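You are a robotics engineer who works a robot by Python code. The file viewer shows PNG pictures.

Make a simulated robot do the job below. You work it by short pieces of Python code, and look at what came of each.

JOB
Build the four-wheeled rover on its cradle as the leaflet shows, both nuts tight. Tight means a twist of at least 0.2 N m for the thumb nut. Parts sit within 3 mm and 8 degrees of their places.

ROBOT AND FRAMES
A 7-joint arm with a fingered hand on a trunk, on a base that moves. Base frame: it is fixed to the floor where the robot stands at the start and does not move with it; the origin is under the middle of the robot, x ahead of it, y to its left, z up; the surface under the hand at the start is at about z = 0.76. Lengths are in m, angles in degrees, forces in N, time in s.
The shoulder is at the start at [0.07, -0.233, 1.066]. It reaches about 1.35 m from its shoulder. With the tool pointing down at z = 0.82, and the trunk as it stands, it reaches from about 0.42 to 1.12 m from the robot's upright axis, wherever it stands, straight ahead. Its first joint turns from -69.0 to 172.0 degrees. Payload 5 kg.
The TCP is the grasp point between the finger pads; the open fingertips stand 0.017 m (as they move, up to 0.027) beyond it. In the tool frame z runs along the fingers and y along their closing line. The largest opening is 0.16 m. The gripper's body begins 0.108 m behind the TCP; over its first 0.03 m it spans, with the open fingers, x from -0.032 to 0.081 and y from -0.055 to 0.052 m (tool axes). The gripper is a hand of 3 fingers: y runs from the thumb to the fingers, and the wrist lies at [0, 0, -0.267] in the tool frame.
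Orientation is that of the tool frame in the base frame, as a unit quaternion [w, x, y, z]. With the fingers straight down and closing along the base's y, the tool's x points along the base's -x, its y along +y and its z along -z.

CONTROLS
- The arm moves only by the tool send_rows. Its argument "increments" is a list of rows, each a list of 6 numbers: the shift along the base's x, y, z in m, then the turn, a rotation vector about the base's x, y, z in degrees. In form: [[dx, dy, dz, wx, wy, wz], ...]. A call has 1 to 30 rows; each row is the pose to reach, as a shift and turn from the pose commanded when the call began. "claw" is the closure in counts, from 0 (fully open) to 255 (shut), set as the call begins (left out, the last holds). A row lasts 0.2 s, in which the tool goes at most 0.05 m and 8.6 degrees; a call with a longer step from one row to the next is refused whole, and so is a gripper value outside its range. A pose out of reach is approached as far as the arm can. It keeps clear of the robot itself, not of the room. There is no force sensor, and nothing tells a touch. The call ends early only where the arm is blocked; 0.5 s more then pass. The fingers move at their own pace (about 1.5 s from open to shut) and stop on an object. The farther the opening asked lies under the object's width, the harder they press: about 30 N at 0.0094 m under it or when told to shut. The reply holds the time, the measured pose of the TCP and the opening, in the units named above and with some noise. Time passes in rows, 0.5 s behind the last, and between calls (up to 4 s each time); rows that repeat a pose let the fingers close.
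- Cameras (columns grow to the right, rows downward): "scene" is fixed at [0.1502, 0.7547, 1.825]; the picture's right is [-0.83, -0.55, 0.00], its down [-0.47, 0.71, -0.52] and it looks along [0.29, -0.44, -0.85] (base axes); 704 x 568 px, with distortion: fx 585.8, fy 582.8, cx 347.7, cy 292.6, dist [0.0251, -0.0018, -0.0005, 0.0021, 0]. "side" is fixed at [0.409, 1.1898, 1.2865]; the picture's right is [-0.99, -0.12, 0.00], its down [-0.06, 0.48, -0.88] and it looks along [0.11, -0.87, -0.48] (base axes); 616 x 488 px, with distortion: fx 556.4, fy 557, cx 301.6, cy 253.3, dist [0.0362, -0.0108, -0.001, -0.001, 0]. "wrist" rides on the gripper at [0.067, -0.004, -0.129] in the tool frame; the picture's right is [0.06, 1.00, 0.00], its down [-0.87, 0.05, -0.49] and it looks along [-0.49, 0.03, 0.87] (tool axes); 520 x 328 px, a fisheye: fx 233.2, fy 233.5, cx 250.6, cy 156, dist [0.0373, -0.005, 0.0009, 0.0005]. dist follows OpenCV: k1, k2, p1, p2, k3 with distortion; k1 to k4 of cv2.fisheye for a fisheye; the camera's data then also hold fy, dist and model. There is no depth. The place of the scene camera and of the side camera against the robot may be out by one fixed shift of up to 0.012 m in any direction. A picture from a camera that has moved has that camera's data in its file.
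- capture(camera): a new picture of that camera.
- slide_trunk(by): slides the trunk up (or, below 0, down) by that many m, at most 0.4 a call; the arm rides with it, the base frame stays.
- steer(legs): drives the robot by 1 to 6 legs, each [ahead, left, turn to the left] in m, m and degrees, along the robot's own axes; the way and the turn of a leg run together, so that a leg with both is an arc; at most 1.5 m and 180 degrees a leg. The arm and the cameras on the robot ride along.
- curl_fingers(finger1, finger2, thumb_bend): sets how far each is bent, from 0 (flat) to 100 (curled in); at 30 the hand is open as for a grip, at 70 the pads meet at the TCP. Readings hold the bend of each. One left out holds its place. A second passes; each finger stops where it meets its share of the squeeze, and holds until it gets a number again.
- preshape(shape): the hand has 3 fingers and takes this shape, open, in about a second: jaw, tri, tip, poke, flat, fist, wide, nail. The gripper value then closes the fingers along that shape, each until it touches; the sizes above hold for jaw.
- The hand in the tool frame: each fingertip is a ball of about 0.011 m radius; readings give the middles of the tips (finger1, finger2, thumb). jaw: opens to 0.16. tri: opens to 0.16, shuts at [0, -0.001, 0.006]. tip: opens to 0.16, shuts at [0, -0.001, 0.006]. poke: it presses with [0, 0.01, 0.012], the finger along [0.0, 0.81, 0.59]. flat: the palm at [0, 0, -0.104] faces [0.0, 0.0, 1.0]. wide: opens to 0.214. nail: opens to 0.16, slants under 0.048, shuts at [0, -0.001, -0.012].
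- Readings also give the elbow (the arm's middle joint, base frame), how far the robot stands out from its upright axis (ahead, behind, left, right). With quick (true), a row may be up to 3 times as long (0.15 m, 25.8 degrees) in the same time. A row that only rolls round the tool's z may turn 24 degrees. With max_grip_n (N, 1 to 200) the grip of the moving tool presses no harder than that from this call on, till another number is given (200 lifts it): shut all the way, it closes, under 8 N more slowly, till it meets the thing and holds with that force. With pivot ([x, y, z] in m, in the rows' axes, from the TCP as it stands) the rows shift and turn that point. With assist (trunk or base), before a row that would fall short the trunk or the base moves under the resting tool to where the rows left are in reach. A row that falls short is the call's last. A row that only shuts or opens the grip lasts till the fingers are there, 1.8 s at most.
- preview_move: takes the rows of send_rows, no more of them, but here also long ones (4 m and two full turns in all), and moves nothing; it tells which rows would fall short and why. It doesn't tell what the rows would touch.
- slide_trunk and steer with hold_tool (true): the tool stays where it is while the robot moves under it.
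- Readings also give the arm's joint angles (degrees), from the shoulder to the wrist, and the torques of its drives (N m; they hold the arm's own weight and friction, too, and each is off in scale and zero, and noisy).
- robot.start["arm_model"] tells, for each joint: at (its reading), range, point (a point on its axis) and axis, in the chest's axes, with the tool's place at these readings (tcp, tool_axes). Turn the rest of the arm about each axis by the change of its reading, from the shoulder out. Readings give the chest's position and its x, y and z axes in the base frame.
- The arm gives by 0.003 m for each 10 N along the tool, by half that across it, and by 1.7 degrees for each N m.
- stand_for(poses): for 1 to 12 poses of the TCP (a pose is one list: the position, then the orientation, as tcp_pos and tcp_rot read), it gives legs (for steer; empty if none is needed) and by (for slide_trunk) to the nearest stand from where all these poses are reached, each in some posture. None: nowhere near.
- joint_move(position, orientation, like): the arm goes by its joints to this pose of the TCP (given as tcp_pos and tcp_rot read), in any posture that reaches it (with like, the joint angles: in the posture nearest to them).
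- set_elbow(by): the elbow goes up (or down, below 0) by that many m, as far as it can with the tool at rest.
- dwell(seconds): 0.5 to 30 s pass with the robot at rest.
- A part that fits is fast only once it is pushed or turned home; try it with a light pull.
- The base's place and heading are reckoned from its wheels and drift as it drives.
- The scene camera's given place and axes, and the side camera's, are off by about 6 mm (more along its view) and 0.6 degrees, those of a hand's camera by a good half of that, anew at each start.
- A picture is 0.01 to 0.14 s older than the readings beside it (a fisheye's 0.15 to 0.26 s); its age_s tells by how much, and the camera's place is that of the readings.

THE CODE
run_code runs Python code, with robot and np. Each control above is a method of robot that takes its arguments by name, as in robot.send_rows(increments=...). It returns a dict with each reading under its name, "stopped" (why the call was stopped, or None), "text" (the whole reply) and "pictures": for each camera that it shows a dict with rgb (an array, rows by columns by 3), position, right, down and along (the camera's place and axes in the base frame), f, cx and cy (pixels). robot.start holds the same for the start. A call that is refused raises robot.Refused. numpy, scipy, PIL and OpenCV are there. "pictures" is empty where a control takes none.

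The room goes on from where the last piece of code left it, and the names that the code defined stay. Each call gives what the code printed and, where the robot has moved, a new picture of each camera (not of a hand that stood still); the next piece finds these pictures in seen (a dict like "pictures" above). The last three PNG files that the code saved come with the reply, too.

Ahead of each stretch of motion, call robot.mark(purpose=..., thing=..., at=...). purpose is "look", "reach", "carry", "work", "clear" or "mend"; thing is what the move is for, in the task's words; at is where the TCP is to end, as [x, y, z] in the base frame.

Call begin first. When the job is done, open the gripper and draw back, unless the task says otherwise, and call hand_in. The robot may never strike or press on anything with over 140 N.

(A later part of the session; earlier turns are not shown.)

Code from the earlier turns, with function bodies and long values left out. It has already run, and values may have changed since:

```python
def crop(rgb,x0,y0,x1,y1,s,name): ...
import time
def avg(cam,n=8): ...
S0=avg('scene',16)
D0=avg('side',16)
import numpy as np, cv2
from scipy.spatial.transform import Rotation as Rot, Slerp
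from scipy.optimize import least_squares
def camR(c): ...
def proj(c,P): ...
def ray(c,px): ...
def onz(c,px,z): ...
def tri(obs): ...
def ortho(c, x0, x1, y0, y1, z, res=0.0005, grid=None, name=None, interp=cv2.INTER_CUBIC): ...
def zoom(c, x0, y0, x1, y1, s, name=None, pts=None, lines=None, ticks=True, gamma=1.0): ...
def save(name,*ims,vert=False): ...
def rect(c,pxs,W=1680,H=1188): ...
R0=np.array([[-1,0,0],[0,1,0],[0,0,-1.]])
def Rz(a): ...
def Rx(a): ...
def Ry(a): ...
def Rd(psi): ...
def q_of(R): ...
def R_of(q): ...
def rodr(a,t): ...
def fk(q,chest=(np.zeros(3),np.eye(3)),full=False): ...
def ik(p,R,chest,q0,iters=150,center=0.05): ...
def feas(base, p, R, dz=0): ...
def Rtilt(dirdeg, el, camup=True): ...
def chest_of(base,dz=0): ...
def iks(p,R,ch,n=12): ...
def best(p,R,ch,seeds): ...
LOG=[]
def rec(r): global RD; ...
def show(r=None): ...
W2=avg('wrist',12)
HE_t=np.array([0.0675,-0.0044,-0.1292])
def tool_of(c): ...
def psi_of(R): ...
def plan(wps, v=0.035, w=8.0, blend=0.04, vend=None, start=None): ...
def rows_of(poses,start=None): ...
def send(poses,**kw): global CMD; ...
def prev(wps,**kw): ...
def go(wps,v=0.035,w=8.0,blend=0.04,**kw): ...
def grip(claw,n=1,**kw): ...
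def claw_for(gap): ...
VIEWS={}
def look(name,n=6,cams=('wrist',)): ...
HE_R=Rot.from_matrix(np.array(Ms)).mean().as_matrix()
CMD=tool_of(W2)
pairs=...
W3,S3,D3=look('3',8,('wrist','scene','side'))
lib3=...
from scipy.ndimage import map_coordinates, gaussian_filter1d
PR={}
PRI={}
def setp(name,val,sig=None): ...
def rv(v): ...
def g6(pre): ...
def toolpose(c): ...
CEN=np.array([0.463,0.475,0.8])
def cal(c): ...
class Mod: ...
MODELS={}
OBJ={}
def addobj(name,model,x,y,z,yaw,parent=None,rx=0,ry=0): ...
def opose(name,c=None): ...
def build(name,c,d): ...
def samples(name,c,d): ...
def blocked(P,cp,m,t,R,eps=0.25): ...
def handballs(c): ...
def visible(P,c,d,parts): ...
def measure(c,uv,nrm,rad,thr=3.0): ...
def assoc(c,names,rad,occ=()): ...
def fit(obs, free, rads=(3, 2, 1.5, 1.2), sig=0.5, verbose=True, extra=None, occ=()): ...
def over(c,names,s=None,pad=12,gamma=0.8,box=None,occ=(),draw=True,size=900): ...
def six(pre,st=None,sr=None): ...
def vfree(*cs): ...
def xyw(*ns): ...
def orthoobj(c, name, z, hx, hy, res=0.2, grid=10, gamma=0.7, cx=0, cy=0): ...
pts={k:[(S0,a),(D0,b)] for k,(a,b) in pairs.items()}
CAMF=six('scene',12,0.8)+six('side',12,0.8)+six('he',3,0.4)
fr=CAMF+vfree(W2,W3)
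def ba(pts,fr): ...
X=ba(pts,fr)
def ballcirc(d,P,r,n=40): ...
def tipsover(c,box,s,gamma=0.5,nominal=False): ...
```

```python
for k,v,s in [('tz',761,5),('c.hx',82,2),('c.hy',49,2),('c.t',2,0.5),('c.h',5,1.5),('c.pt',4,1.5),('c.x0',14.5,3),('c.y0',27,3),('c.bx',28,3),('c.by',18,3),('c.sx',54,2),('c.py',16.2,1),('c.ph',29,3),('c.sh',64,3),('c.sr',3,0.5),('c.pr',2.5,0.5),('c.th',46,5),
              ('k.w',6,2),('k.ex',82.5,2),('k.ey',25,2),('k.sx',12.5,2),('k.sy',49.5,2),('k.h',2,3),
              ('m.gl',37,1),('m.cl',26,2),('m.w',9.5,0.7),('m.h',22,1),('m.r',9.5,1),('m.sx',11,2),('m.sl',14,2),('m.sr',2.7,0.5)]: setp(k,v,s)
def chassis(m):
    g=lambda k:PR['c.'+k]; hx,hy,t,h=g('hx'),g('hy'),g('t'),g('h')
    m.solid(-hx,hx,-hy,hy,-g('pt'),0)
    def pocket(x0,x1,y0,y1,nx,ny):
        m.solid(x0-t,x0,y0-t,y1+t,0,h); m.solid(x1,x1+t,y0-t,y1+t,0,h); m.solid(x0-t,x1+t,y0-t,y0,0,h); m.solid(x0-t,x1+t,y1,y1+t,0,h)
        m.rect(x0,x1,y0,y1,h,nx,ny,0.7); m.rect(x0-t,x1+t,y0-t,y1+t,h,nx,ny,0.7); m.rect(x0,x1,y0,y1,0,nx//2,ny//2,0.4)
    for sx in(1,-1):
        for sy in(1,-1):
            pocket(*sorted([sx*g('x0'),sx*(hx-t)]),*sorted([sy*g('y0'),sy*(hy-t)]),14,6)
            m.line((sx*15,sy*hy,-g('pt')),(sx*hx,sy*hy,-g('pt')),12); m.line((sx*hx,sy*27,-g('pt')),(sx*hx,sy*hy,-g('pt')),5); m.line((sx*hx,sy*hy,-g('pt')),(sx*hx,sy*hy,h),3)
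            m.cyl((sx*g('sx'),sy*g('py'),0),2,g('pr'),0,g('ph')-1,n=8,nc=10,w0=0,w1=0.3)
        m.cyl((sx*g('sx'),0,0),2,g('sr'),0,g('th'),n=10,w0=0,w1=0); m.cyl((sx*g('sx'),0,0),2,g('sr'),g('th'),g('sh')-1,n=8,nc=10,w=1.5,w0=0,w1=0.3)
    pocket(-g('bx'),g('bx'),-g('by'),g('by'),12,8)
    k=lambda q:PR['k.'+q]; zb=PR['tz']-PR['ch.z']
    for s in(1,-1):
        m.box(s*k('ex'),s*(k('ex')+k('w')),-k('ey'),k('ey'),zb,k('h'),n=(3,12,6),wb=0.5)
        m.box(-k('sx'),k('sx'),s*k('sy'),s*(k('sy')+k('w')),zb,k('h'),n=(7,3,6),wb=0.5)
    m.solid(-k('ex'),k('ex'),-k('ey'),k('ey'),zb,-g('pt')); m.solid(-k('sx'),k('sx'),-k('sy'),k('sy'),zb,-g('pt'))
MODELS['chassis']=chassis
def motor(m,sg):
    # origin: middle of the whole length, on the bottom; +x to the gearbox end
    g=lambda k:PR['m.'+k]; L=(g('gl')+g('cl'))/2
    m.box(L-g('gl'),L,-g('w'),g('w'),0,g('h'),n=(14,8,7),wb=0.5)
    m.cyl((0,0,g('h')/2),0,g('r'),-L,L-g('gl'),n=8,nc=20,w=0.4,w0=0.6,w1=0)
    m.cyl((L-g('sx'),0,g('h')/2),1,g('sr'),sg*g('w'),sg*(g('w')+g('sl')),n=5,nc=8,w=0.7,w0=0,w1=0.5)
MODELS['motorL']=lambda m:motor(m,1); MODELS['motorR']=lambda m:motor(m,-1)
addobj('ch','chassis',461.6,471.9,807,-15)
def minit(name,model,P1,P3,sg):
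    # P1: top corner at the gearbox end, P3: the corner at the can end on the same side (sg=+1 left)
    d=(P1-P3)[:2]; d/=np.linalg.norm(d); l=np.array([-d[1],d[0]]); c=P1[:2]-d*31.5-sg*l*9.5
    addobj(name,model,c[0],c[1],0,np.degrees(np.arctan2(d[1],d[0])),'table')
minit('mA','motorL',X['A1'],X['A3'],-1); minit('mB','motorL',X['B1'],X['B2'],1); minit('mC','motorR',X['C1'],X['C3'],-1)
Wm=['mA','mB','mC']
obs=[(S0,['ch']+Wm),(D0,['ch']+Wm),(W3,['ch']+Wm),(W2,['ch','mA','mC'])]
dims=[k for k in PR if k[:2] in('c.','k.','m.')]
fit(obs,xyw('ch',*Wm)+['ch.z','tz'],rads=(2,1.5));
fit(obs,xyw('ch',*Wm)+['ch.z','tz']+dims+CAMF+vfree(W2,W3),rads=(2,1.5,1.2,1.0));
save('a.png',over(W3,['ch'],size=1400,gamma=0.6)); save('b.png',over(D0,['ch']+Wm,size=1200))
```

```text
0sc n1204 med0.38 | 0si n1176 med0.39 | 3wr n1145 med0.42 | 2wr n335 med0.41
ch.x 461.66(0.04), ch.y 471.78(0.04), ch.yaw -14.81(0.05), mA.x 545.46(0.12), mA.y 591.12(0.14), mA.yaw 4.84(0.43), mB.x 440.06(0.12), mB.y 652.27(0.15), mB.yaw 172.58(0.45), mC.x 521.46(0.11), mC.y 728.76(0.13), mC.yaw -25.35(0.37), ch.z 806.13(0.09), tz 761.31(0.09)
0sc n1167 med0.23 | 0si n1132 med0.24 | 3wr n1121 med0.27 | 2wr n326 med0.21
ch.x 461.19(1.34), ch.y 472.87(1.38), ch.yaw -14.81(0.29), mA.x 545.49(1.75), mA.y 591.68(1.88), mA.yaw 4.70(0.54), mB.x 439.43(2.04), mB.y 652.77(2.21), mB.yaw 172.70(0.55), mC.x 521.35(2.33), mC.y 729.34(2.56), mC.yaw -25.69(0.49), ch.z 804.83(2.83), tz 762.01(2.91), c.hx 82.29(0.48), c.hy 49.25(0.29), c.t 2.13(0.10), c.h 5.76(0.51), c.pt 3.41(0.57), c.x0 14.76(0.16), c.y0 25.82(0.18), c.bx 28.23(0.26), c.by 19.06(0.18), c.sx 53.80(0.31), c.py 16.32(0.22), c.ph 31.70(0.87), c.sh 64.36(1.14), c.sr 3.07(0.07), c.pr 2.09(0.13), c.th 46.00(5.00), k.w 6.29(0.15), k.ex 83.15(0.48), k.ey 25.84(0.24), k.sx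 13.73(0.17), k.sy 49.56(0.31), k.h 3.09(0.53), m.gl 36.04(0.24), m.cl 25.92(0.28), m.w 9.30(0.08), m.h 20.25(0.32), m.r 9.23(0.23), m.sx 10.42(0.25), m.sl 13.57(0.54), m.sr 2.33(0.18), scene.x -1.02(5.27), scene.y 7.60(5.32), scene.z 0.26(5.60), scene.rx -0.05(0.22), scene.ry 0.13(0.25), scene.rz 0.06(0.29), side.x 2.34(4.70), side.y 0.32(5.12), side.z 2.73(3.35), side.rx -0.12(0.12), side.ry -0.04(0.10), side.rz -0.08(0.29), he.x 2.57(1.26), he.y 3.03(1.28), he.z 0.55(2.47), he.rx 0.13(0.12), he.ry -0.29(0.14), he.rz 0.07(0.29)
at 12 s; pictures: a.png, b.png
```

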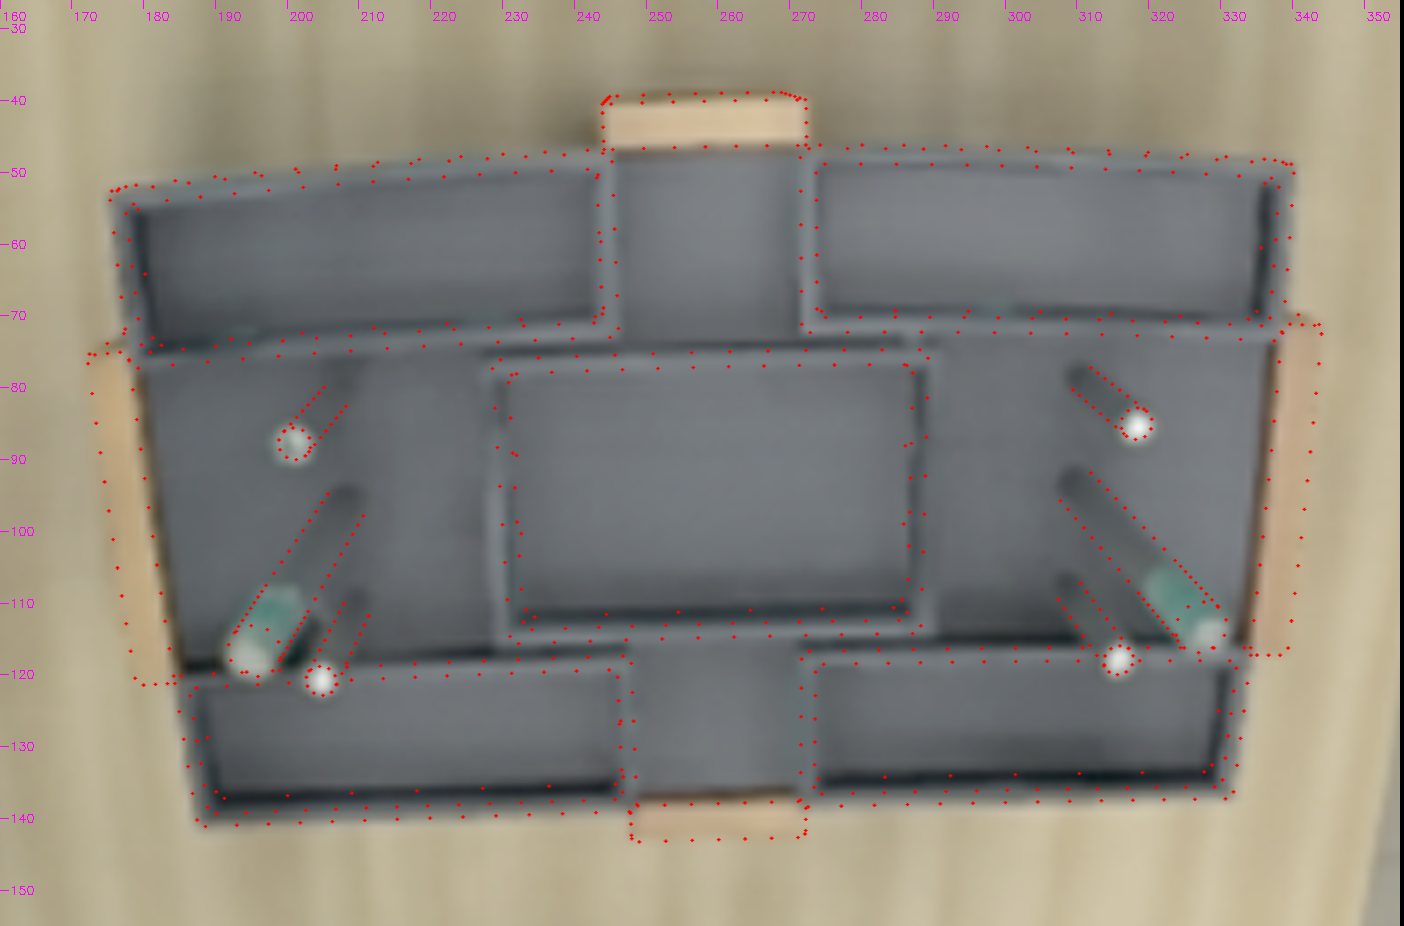

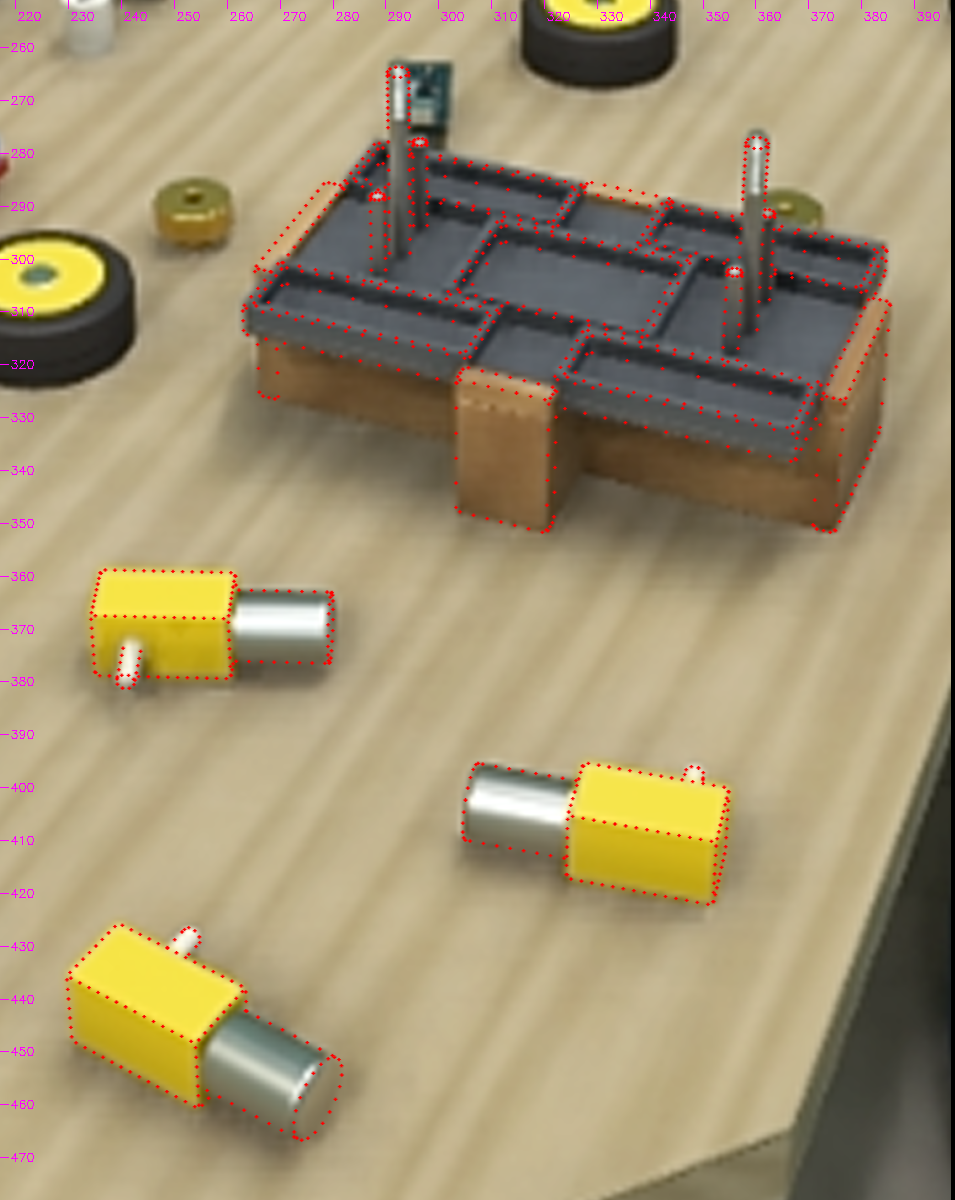

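```python
def wp(name,off=(0,0,0),c=None):
    t,R=opose(name,c); return t+R@(np.array(off,float)*1e-3)
def yaw_of(name,c=None):
    R=opose(name,c)[1]; return float(np.degrees(np.arctan2(R[1,0],R[0,0])))
pB=wp('mB'); psi=yaw_of('mB')-90
go([([0.452,0.60,0.895],Rd(80)),([pB[0],pB[1],0.822],Rd(psi))],claw=claw_for(0.082),blend=0.06); show()
W4,S4,D4=look('4',8,('wrist','scene','side'))
obs=[(S0,['ch']+Wm),(D0,['ch']+Wm),(W3,['ch']+Wm),(W2,['ch','mA','mC']),(W4,Wm)]
fit([(W4,Wm)],vfree(W4),rads=(5,3),verbose=2)
fit(obs,xyw('ch',*Wm)+['ch.z','tz']+dims+CAMF+vfree(W2,W3,W4),rads=(2,1.5,1.2,1.0),verbose=2);
save('a.png',over(W4,['mB'],size=900,pad=40),tipsover(D4,(280,310,390,420),6))
```

```text
t 14.4 stop None p [0.4357 0.6539 0.8238] psi 82.78 z [-0.0002 -0.0028 -1.    ] gap 0.0838 q [91.7, -2.6, -122.3, 111.5, -59.2, -9.8, 36.0] 
  tau [48.03, 2.63, 14.2, 1.48, -0.3, -0.12, -0.22] tips [[0.0153, 0.0508, 0.0082], [-0.0152, 0.0505, 0.0069], [0.0001, -0.0538, 0.0052]] base [-0.0282, 0.4374, 7.7] chest [-0.0226, 0.432, 1.4117]
4 tool [0.4362 0.6561 0.8226] psi 82.82 z [-0.0016 -0.0025 -1.    ] meas-cmd mm [-3.27  3.32  0.62] deg [-0.14  0.09  0.12] gap 0.0838
4wr n300 med0.30
v4wr.x 0.77(0.11), v4wr.y -0.09(0.12), v4wr.z 2.43(0.20), v4wr.rx -0.11(0.08), v4wr.ry -0.06(0.10), v4wr.rz -0.11(0.05)
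0sc n1168 med0.23 | 0si n1134 med0.24 | 3wr n1118 med0.28 | 2wr n325 med0.22 | 4wr n292 med0.24
ch.x 460.36(0.96), ch.y 473.21(0.93), ch.yaw -14.65(0.21), mA.x 544.71(1.26), mA.y 592.70(1.23), mA.yaw 5.10(0.35), mB.x 438.17(1.34), mB.y 653.64(1.33), mB.yaw 172.92(0.36), mC.x 520.31(1.60), mC.y 730.95(1.60), mC.yaw -25.81(0.41), ch.z 803.20(2.61), tz 759.98(2.61), c.hx 82.64(0.32), c.hy 49.52(0.20), c.t 2.20(0.10), c.h 5.90(0.52), c.pt 3.45(0.57), c.x0 14.87(0.15), c.y0 25.94(0.14), c.bx 28.36(0.24), c.by 19.12(0.15), c.sx 54.00(0.21), c.py 16.40(0.21), c.ph 31.82(0.86), c.sh 64.37(1.17), c.sr 3.09(0.07), c.pr 2.08(0.13), c.th 46.00(5.00), k.w 6.30(0.14), k.ex 83.59(0.32), k.ey 25.95(0.21), k.sx 13.81(0.16), k.sy 49.80(0.22), k.h 3.08(0.53), m.gl 36.23(0.17), m.cl 26.18(0.20), m.w 9.25(0.06), m.h 20.30(0.28), m.r 9.32(0.17), m.sx 10.30(0.18), m.sl 13.91(0.35), m.sr 2.28(0.13), scene.x -4.10(4.75), scene.y 7.77(4.73), scene.z 2.90(4.42), scene.rx -0.01(0.22), scene.ry 0.12(0.24), scene.rz 0.20(0.21), side.x 0.62(3.28), side.y 3.86(3.15), side.z 3.60(3.13), side.rx -0.11(0.12), side.ry 0.03(0.10), side.rz 0.02(0.21), he.x 2.05(1.05), he.y 3.86(1.08), he.z 0.03(2.46), he.rx 0.21(0.11), he.ry -0.18(0.11), he.rz -0.04(0.21), v2wr.x 0.15(0.59), v2wr.y 0.16(0.59), v2wr.z -0.07(0.57), v2wr.rx -0.01(0.11), v2wr.ry -0.05(0.12), v2wr.rz -0.09(0.09), v3wr.x -0.30(0.51), v3wr.y -0.37(0.51), v3wr.z -0.71(0.46), v3wr.rx -0.01(0.10), v3wr.ry -0.01(0.10), v3wr.rz 0.10(0.08), v4wr.x 0.16(0.54), v4wr.y 0.18(0.53), v4wr.z 0.78(0.48), v4wr.rx -0.01(0.10), v4wr.ry -0.00(0.11), v4wr.rz -0.01(0.09)
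at 14 s; pictures: scene, wrist, side, a.png
```

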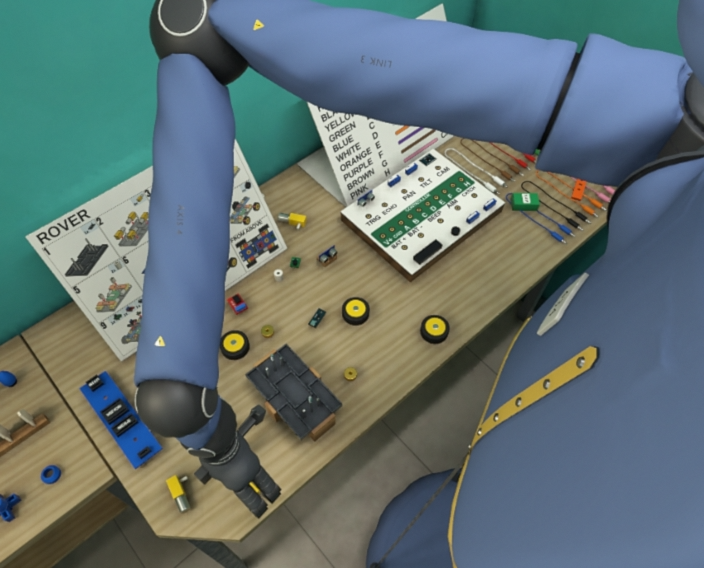

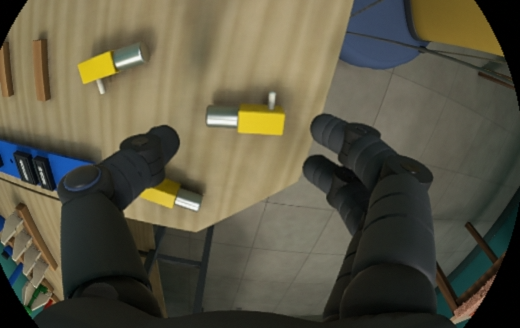

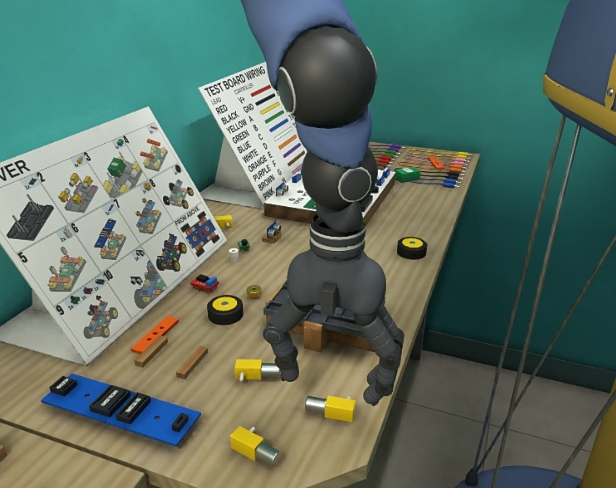

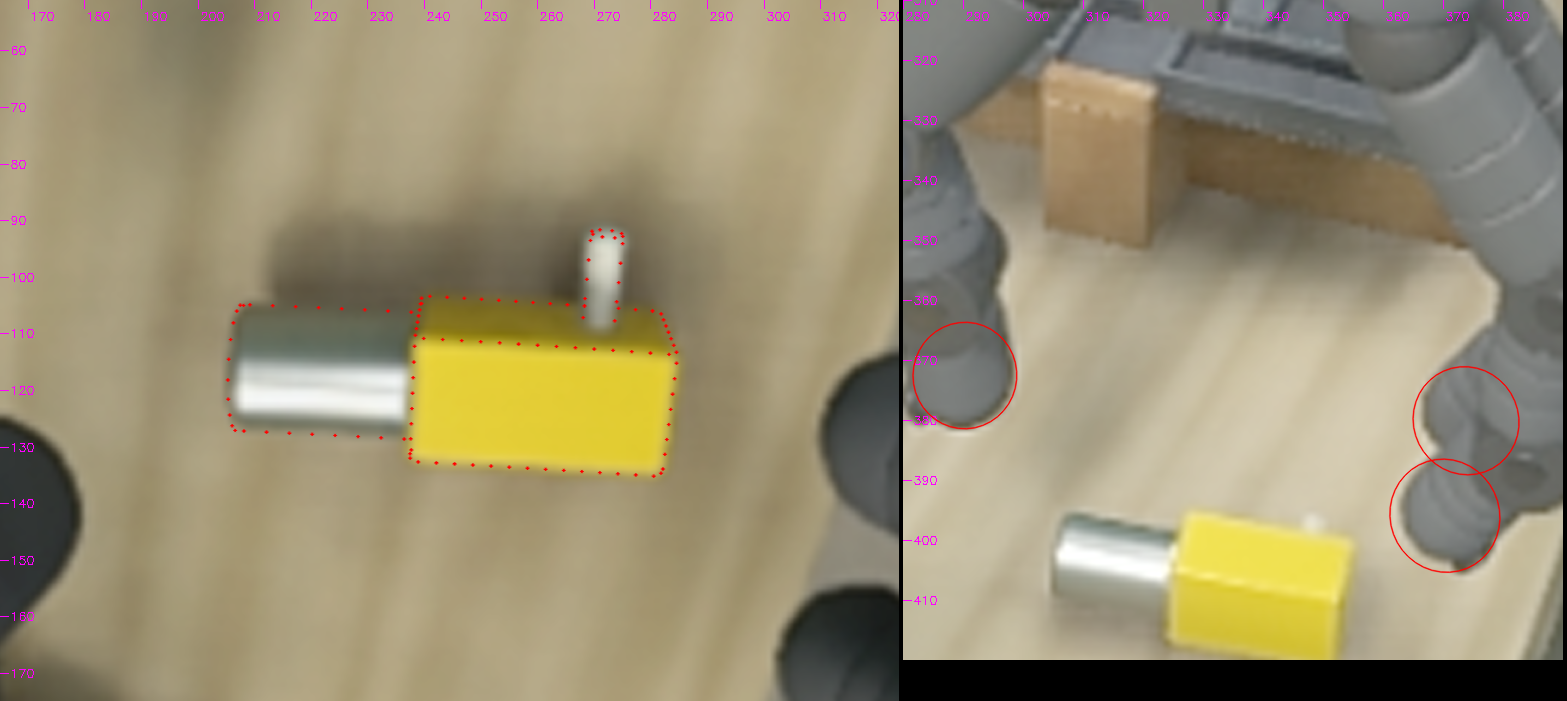

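```python
save('a.png',tipsover(W4,(120,105,200,200),8),tipsover(W4,(290,105,370,200),8))
def intool(name,c):
    t,R=opose(name,c); p,Q=toolpose(c); Q=Q@R0; 
    return Q.T@(t-p)*1e3,np.degrees(Rot.from_matrix(Q.T@R).as_euler('xyz'))
print(intool('mB',W4))
for r in LOG:
    if 'cam' in r:
        p,R=tool_of(r['cam']); pf,Rf=fk(r['joint angles'],(np.array(r['chest position']),np.array(r['chest axes']).T)); print(np.round((p-r['tcp_pos'])*1e3,1),np.round((pf-r['tcp_pos'])*1e3,1))
print(tool_of(W4),tool_of(RD['cam']))
```

```text
(array([ -2.1972,  -2.2456, -63.4236]), array([-0.1677,  0.0727, 90.1131]))
Traceback (most recent call last):
  File "code23", line 10, in <module>
    print(tool_of(W4),tool_of(RD['cam']))
                              ~~^^^^^^^
KeyError: 'cam'
at 14 s; pictures: a.png
```

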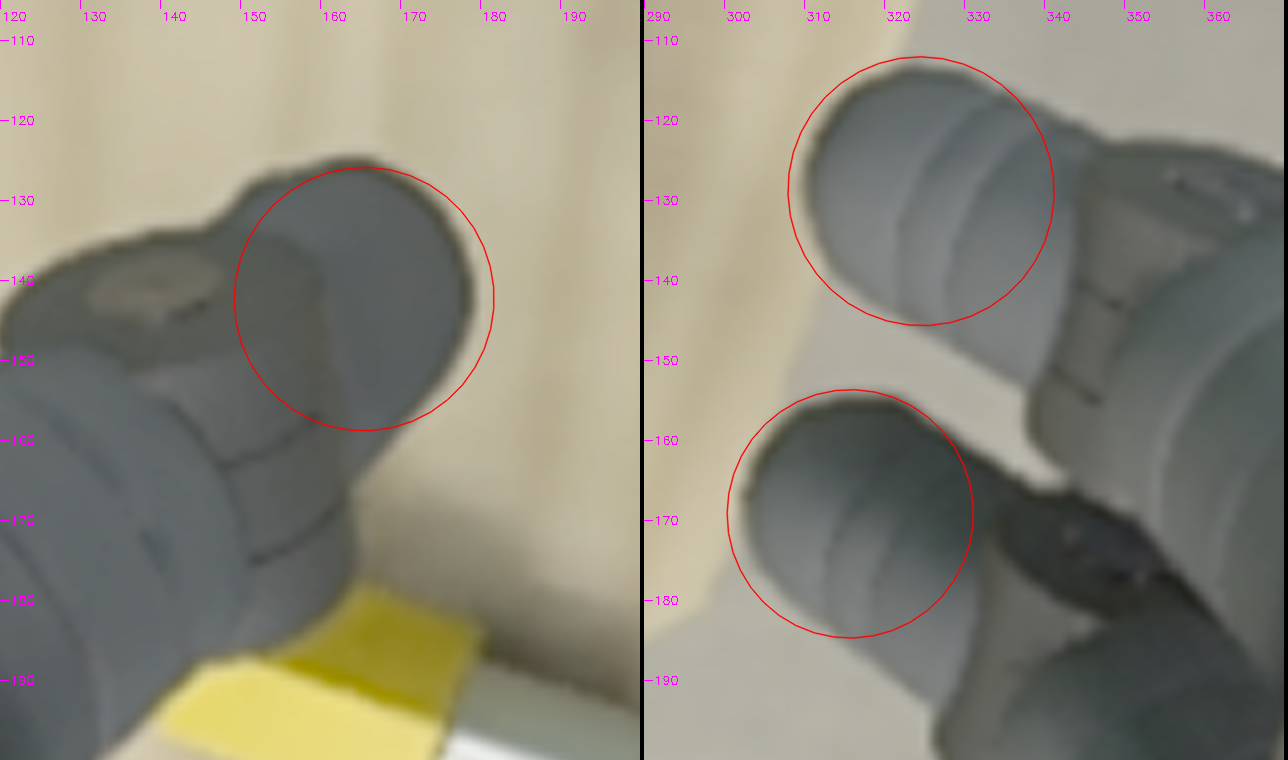

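```python
def offs(c):
    # offset of the true tool from the commanded one, at a hand picture
    p,R=toolpose(c); cp,cR=c['rd']['cmd']; return p-cp,R@cR.T
def aim(c,p,R):
    dp,dR=offs(c); return (np.array(p)-dp,dR.T@R)
pB=wp('mB',(0,0,22.7)); psi=yaw_of('mB')-90
go([aim(W4,pB,Rd(psi))],v=0.02); 
W5=look('5',6)
fit([(W5,['mB'])],vfree(W5),rads=(4,2,1.2),verbose=2); print(intool('mB',W5))
```

```text
5 tool [0.4392 0.6526 0.7837] psi 82.76 z [ 0.0048  0.0036 -1.    ] meas-cmd mm [-2.13  2.45  2.39] deg [ 0.05 -0.18 -0.05] gap 0.0821
5wr n118 med0.25
v5wr.x 0.21(0.07), v5wr.y -0.08(0.20), v5wr.z -0.45(0.34), v5wr.rx 0.01(0.12), v5wr.ry -0.03(0.12), v5wr.rz 0.04(0.11)
(array([  0.8758,   1.4494, -23.2265]), array([ 0.2557, -0.2753, 90.117 ]))
at 16 s; pictures: scene, wrist, side
```

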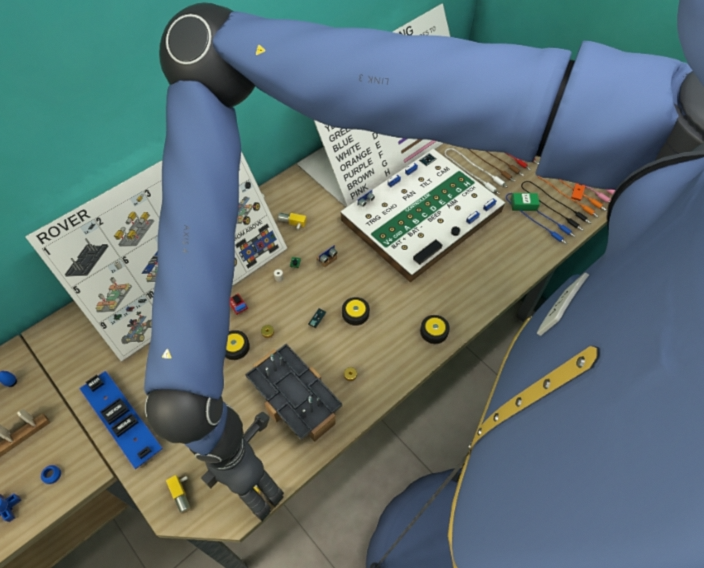

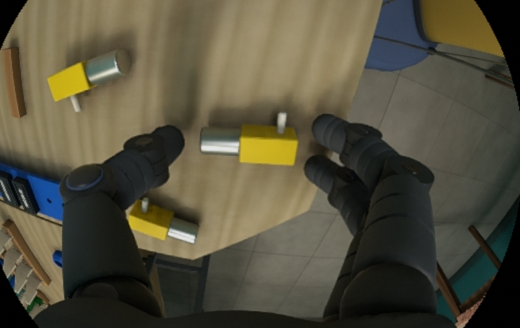

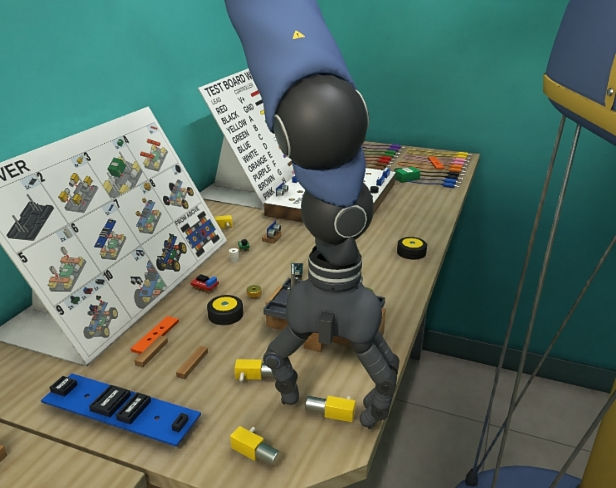

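```python
grip(255,max_grip_n=10); show()
W6,D6=look('6',6,('wrist','side'))
def attach(name,c):
    t,e=intool(name,c); p,Q=toolpose(c); Q=Q@R0; Rr=Q.T@opose(name,c)[1]
    setpose(name,'tool',t,Rr)
def setpose(name,parent,t,R):
    R=R@OBJ[name].get('R0',np.eye(3)).T
    z=R[:,2]; ax=np.cross([0,0,1],z); s=np.linalg.norm(ax); v=ax/max(s,1e-12)*np.degrees(np.arctan2(s,z[2])); Y=rv(v).T@R
    OBJ[name]['parent']=parent
    for k,x in zip(('x','y','z','yaw','rx','ry'),(*t,np.degrees(np.arctan2(Y[1,0],Y[0,0])),v[0],v[1])): PR[name+'.'+k]=float(x); PRI.pop(name+'.'+k,None)
def detach(name,c,parent=None):
    t,R=opose(name,c)
    if parent: p,Q=opose(parent,c); t=Q.T@(t-p); R=Q.T@R
    setpose(name,parent,t*1e3,R)
def pose6(name,st=None,sr=None,sz=None):
    n=[name+'.'+k for k in('x','y','z','yaw','rx','ry')]
    if st:
        for i,k in enumerate(n): PRI[k]=(PR[k],(sz or st) if i==2 else st if i<3 else sr)
    return n
def clone(new,old):
    OBJ[new]=dict(OBJ[old])
    for k in('x','y','z','yaw','rx','ry'): PR[new+'.'+k]=PR[old+'.'+k]
clone('hB','mB'); attach('hB',W6)
fit([(W6,['hB'])],pose6('hB',2,3,0.5),rads=(4,2,1.2))
save('a.png',over(W6,['hB'],pad=40),tipsover(D6,(280,350,390,440),7))
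```

```text
t 17.1 stop None p [0.4405 0.6513 0.7837] psi 82.87 z [ 0.0045  0.004  -1.    ] gap 0.0563 q [88.5, -2.5, -124.5, 108.9, -57.6, -12.5, 33.5] 
  tau [46.7, 0.62, 13.59, 1.81, -0.28, -0.22, -0.31] tips [[0.0147, 0.0383, 0.007], [-0.0157, 0.0401, 0.0074], [0.0, -0.0406, 0.005]] base [-0.0282, 0.4374, 7.7] chest [-0.0226, 0.432, 1.4117]
6 tool [0.4392 0.6526 0.7837] psi 82.74 z [ 0.0046  0.0039 -1.    ] meas-cmd mm [-2.13  2.48  2.4 ] deg [ 0.07 -0.17 -0.07] gap 0.0563
6wr n95 med0.19
hB.x 0.93(0.30), hB.y 1.16(0.30), hB.z -23.42(0.38), hB.yaw 90.61(0.57), hB.rx 1.24(0.95), hB.ry 1.54(0.68)
at 17 s; pictures: scene, wrist, side, a.png
```

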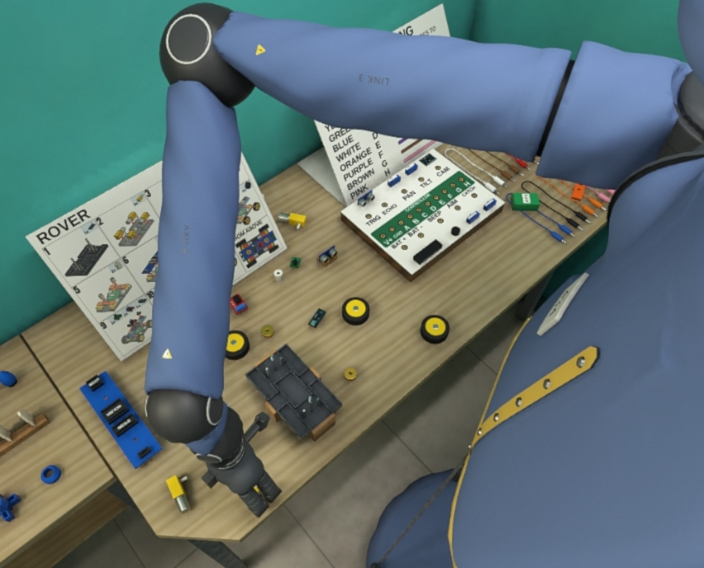

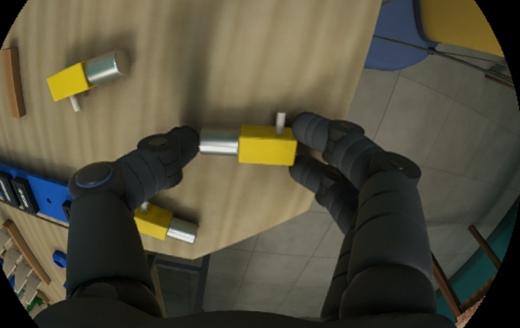

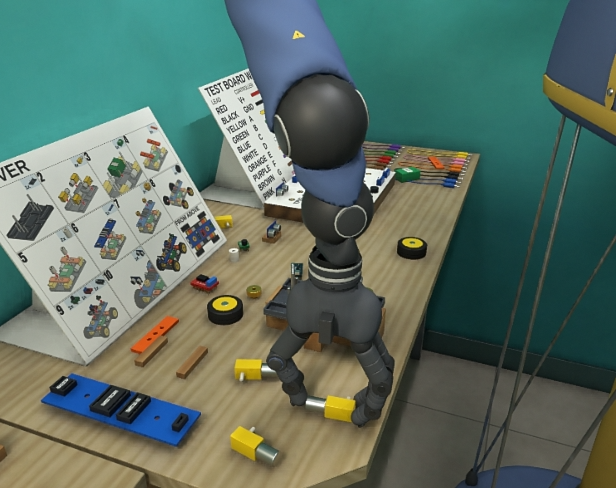

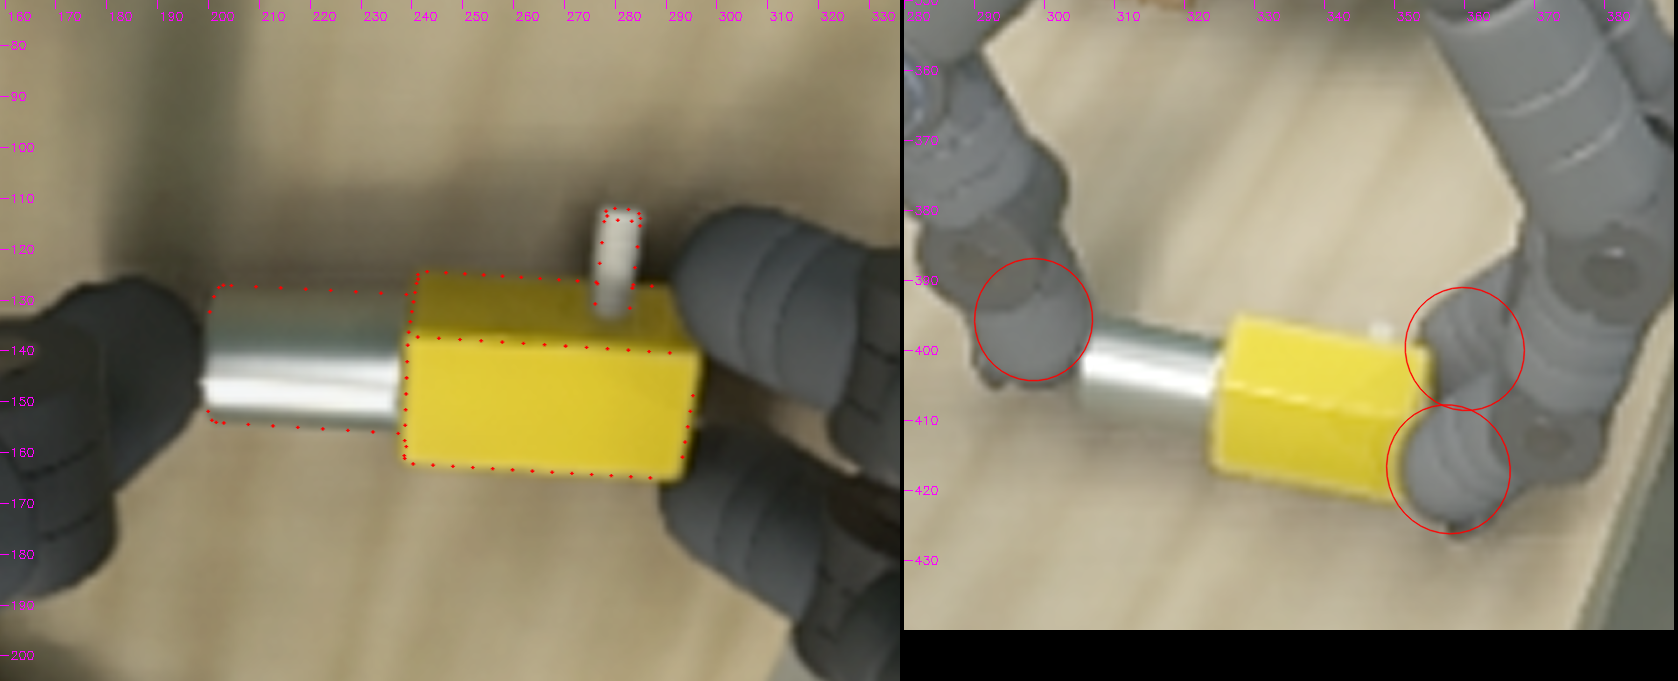

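```python
def held(name):
    t=np.array([PR[name+'.'+k] for k in 'xyz'])*1e-3
    return t,rv([PR[name+'.rx'],PR[name+'.ry'],0])@rv([0,0,PR[name+'.yaw']])@OBJ[name].get('R0',np.eye(3))
def tool_for(name,t,R):
    th,Rh=held(name); Q=R@Rh.T; return t-Q@th,Q@R0
def onch(x,y,z,yaw=0,par='ch'):
    t,R=opose(par); return t+R@(np.array([x,y,z],float)*1e-3),R@Rz(yaw)
def rel(name,par,c):
    t,R=opose(name,c); p,Q=opose(par,c); return np.round(Q.T@(t-p)*1e3,2),np.round(np.degrees(Rot.from_matrix(Q.T@R).as_euler('xyz')),2)
def up(pose,z=None,dz=0):
    p=pose[0].copy(); p[2]=(p[2] if z is None else z)+dz; return p,pose[1]
PR['hB.rx']=0.2; PR['hB.ry']=-0.2; PR['hB.yaw']=90.2
PX=(PR['c.x0']+PR['c.hx']-PR['c.t'])/2; PY=(PR['c.y0']+PR['c.hy']-PR['c.t'])/2; print(PX,PY)
tg=tool_for('hB',*onch(-PX,-PY,14,180)); tg=(tg[0]-np.array([-0.0005,0.002,0.001]),tg[1])
robot.mark(purpose='carry',thing='first motor',at=[float(x) for x in tg[0]])
go([up(CMD,0.915),up(tg,0.915),tg],blend=[0.07,0.03],v=[0.035,0.035,0.025]); show()
W7,D7=look('7',6,('wrist','side'))
fit([(W7,['ch'])],vfree(W7),rads=(4,2,1.2),verbose=2,occ=['hB'])
fit([(W7,['hB']),(D7,['hB'])],pose6('hB',1,1.5,1),rads=(3,2,1.2),occ=['ch'])
print(rel('hB','ch',W7))
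save('a.png',over(W7,['hB','ch'],size=1100,gamma=0.6,box=(130,90,350,240)))
```

```text
47.6532837091678 36.62866097779378
t 20.5 stop None p [0.4049 0.4469 0.8409] psi 75.05 z [ 0.0021 -0.006  -1.    ] gap 0.0552 q [92.4, 15.9, -127.8, 131.6, -59.8, -22.0, 41.9] 
  tau [45.42, 1.98, 10.38, 5.21, -0.3, -0.17, -0.24] tips [[0.015, 0.037, 0.0062], [-0.0153, 0.04, 0.0056], [0.0002, -0.0402, 0.004]] base [-0.0282, 0.4374, 7.7] chest [-0.0215, 0.431, 1.4151]
7 tool [0.4038 0.4474 0.8396] psi 75.12 z [ 0.0037 -0.0081 -1.    ] meas-cmd mm [-2.56  0.69 -0.01] deg [-0.22 -0.07 -0.03] gap 0.0552
7wr n374 med0.42
v7wr.x 1.20(0.06), v7wr.y 0.46(0.13), v7wr.z 1.00(0.21), v7wr.rx 0.11(0.09), v7wr.ry 0.05(0.07), v7wr.rz -0.02(0.06)
7wr n91 med0.32 | 7si n56 med0.24
hB.x 0.26(0.22), hB.y 1.57(0.18), hB.z -21.61(0.22), hB.yaw 89.22(0.41), hB.rx -0.50(0.58), hB.ry 2.03(0.62)
(array([-48.67, -38.36,  15.79]), array([  2.32,   0.77, 178.97]))
at 21 s; pictures: scene, wrist, side, a.png
```

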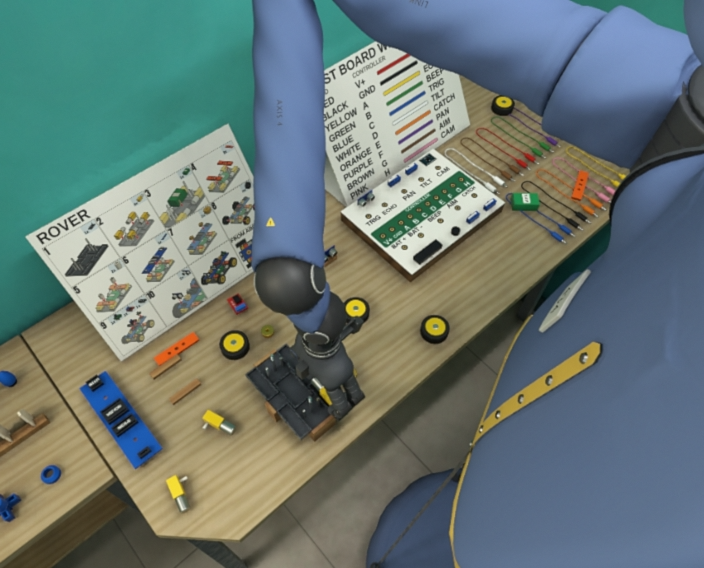

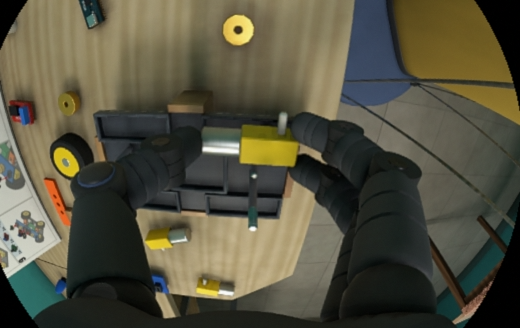

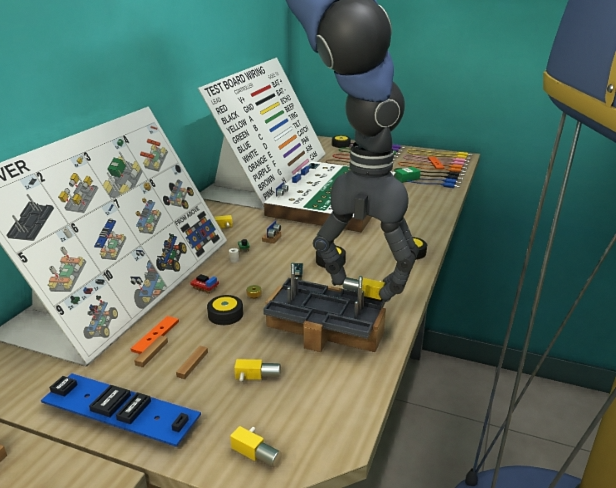

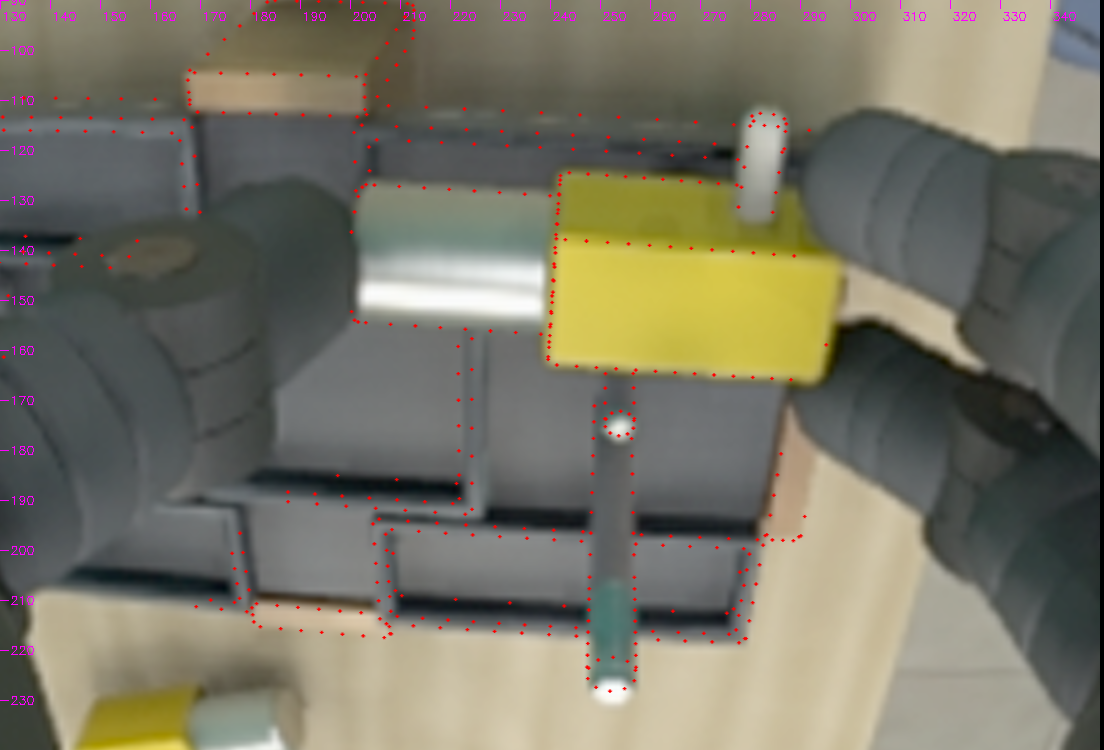

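```python
def same(a,ca,b,cb,st=0.3,sr=0.4):
    t,R=opose(a,ca); p,Q=opose(b,cb); return np.r_[(t-p)*1e3/st,np.degrees(Rot.from_matrix(R@Q.T).as_rotvec())/sr]
GOBS=[(S0,['ch']+Wm),(D0,['ch']+Wm),(W3,['ch']+Wm),(W2,['ch','mA','mC']),(W4,Wm),(W5,Wm),(W7,['ch','hB','mA','mC']),(D7,['hB','ch'])]
for k in pose6('hB'): PRI.pop(k,None)
t=time.time()
fit(GOBS,xyw('ch',*Wm)+['ch.z','tz']+dims+CAMF+vfree(W2,W3,W4,W5,W7)+pose6('hB'),rads=(2,1.5,1.2,1.0),verbose=2,extra=lambda:same('hB',W5,'mB',W5));
print(time.time()-t,rel('hB','ch',W7))
save('a.png',over(W7,['hB','ch'],size=1100,gamma=0.6,box=(130,90,350,240)),over(D7,['hB','ch'],size=600,box=(320,260,400,340)))
```

```text
0sc n1167 med0.23 | 0si n1137 med0.22 | 3wr n1113 med0.25 | 2wr n324 med0.19 | 4wr n280 med0.23 | 5wr n283 med0.28 | 7wr n690 med0.28 | 7si n810 med0.26
ch.x 460.98(0.86), ch.y 472.92(0.83), ch.yaw -14.79(0.16), mA.x 545.51(1.06), mA.y 592.27(1.02), mA.yaw 5.02(0.26), mB.x 439.10(1.11), mB.y 653.42(1.07), mB.yaw 172.46(0.25), mC.x 521.48(1.30), mC.y 730.63(1.25), mC.yaw -26.07(0.37), ch.z 802.94(2.52), tz 759.94(2.52), c.hx 82.59(0.23), c.hy 49.37(0.14), c.t 2.47(0.08), c.h 6.73(0.34), c.pt 3.27(0.39), c.x0 15.02(0.12), c.y0 26.12(0.11), c.bx 29.42(0.20), c.by 19.00(0.13), c.sx 54.03(0.15), c.py 16.46(0.17), c.ph 32.23(0.62), c.sh 64.43(0.79), c.sr 3.10(0.04), c.pr 2.10(0.10), c.th 46.00(5.00), k.w 6.23(0.11), k.ex 83.64(0.23), k.ey 25.92(0.17), k.sx 13.77(0.10), k.sy 49.85(0.16), k.h 3.13(0.34), m.gl 36.22(0.13), m.cl 26.23(0.14), m.w 9.23(0.04), m.h 20.56(0.21), m.r 9.38(0.12), m.sx 10.40(0.13), m.sl 13.92(0.24), m.sr 2.38(0.09), scene.x -2.87(4.53), scene.y 8.62(4.45), scene.z 3.29(3.83), scene.rx -0.03(0.22), scene.ry 0.13(0.24), scene.rz 0.05(0.17), side.x 1.91(2.57), side.y 3.22(2.29), side.z 3.75(2.90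), side.rx -0.07(0.09), side.ry -0.04(0.08), side.rz -0.08(0.16), he.x 1.89(0.88), he.y 2.58(0.91), he.z 0.10(2.45), he.rx 0.08(0.08), he.ry -0.22(0.08), he.rz 0.06(0.16), v2wr.x 0.14(0.59), v2wr.y 0.12(0.59), v2wr.z -0.14(0.56), v2wr.rx -0.04(0.10), v2wr.ry -0.05(0.11), v2wr.rz -0.09(0.08), v3wr.x -0.70(0.37), v3wr.y -0.64(0.36), v3wr.z -0.69(0.38), v3wr.rx -0.02(0.08), v3wr.ry -0.05(0.08), v3wr.rz 0.10(0.07), v4wr.x 0.01(0.41), v4wr.y -0.15(0.40), v4wr.z 1.16(0.36), v4wr.rx -0.05(0.10), v4wr.ry -0.04(0.10), v4wr.rz -0.03(0.07), v5wr.x -0.06(0.40), v5wr.y 0.22(0.39), v5wr.z -1.39(0.37), v5wr.rx -0.04(0.09), v5wr.ry 0.12(0.09), v5wr.rz 0.07(0.07), v7wr.x 0.61(0.44), v7wr.y 0.42(0.43), v7wr.z 1.06(0.35), v7wr.rx 0.09(0.08), v7wr.ry -0.00(0.08), v7wr.rz -0.06(0.07), hB.x 0.90(0.95), hB.y 0.58(0.97), hB.z -22.01(2.49), hB.yaw 89.23(0.33), hB.rx 0.05(0.32), hB.ry 0.64(0.35)
21.330524682998657 (array([-48.8 , -37.91,  15.72]), array([  0.94,   0.26, 179.08]))
at 21 s; pictures: a.png
```

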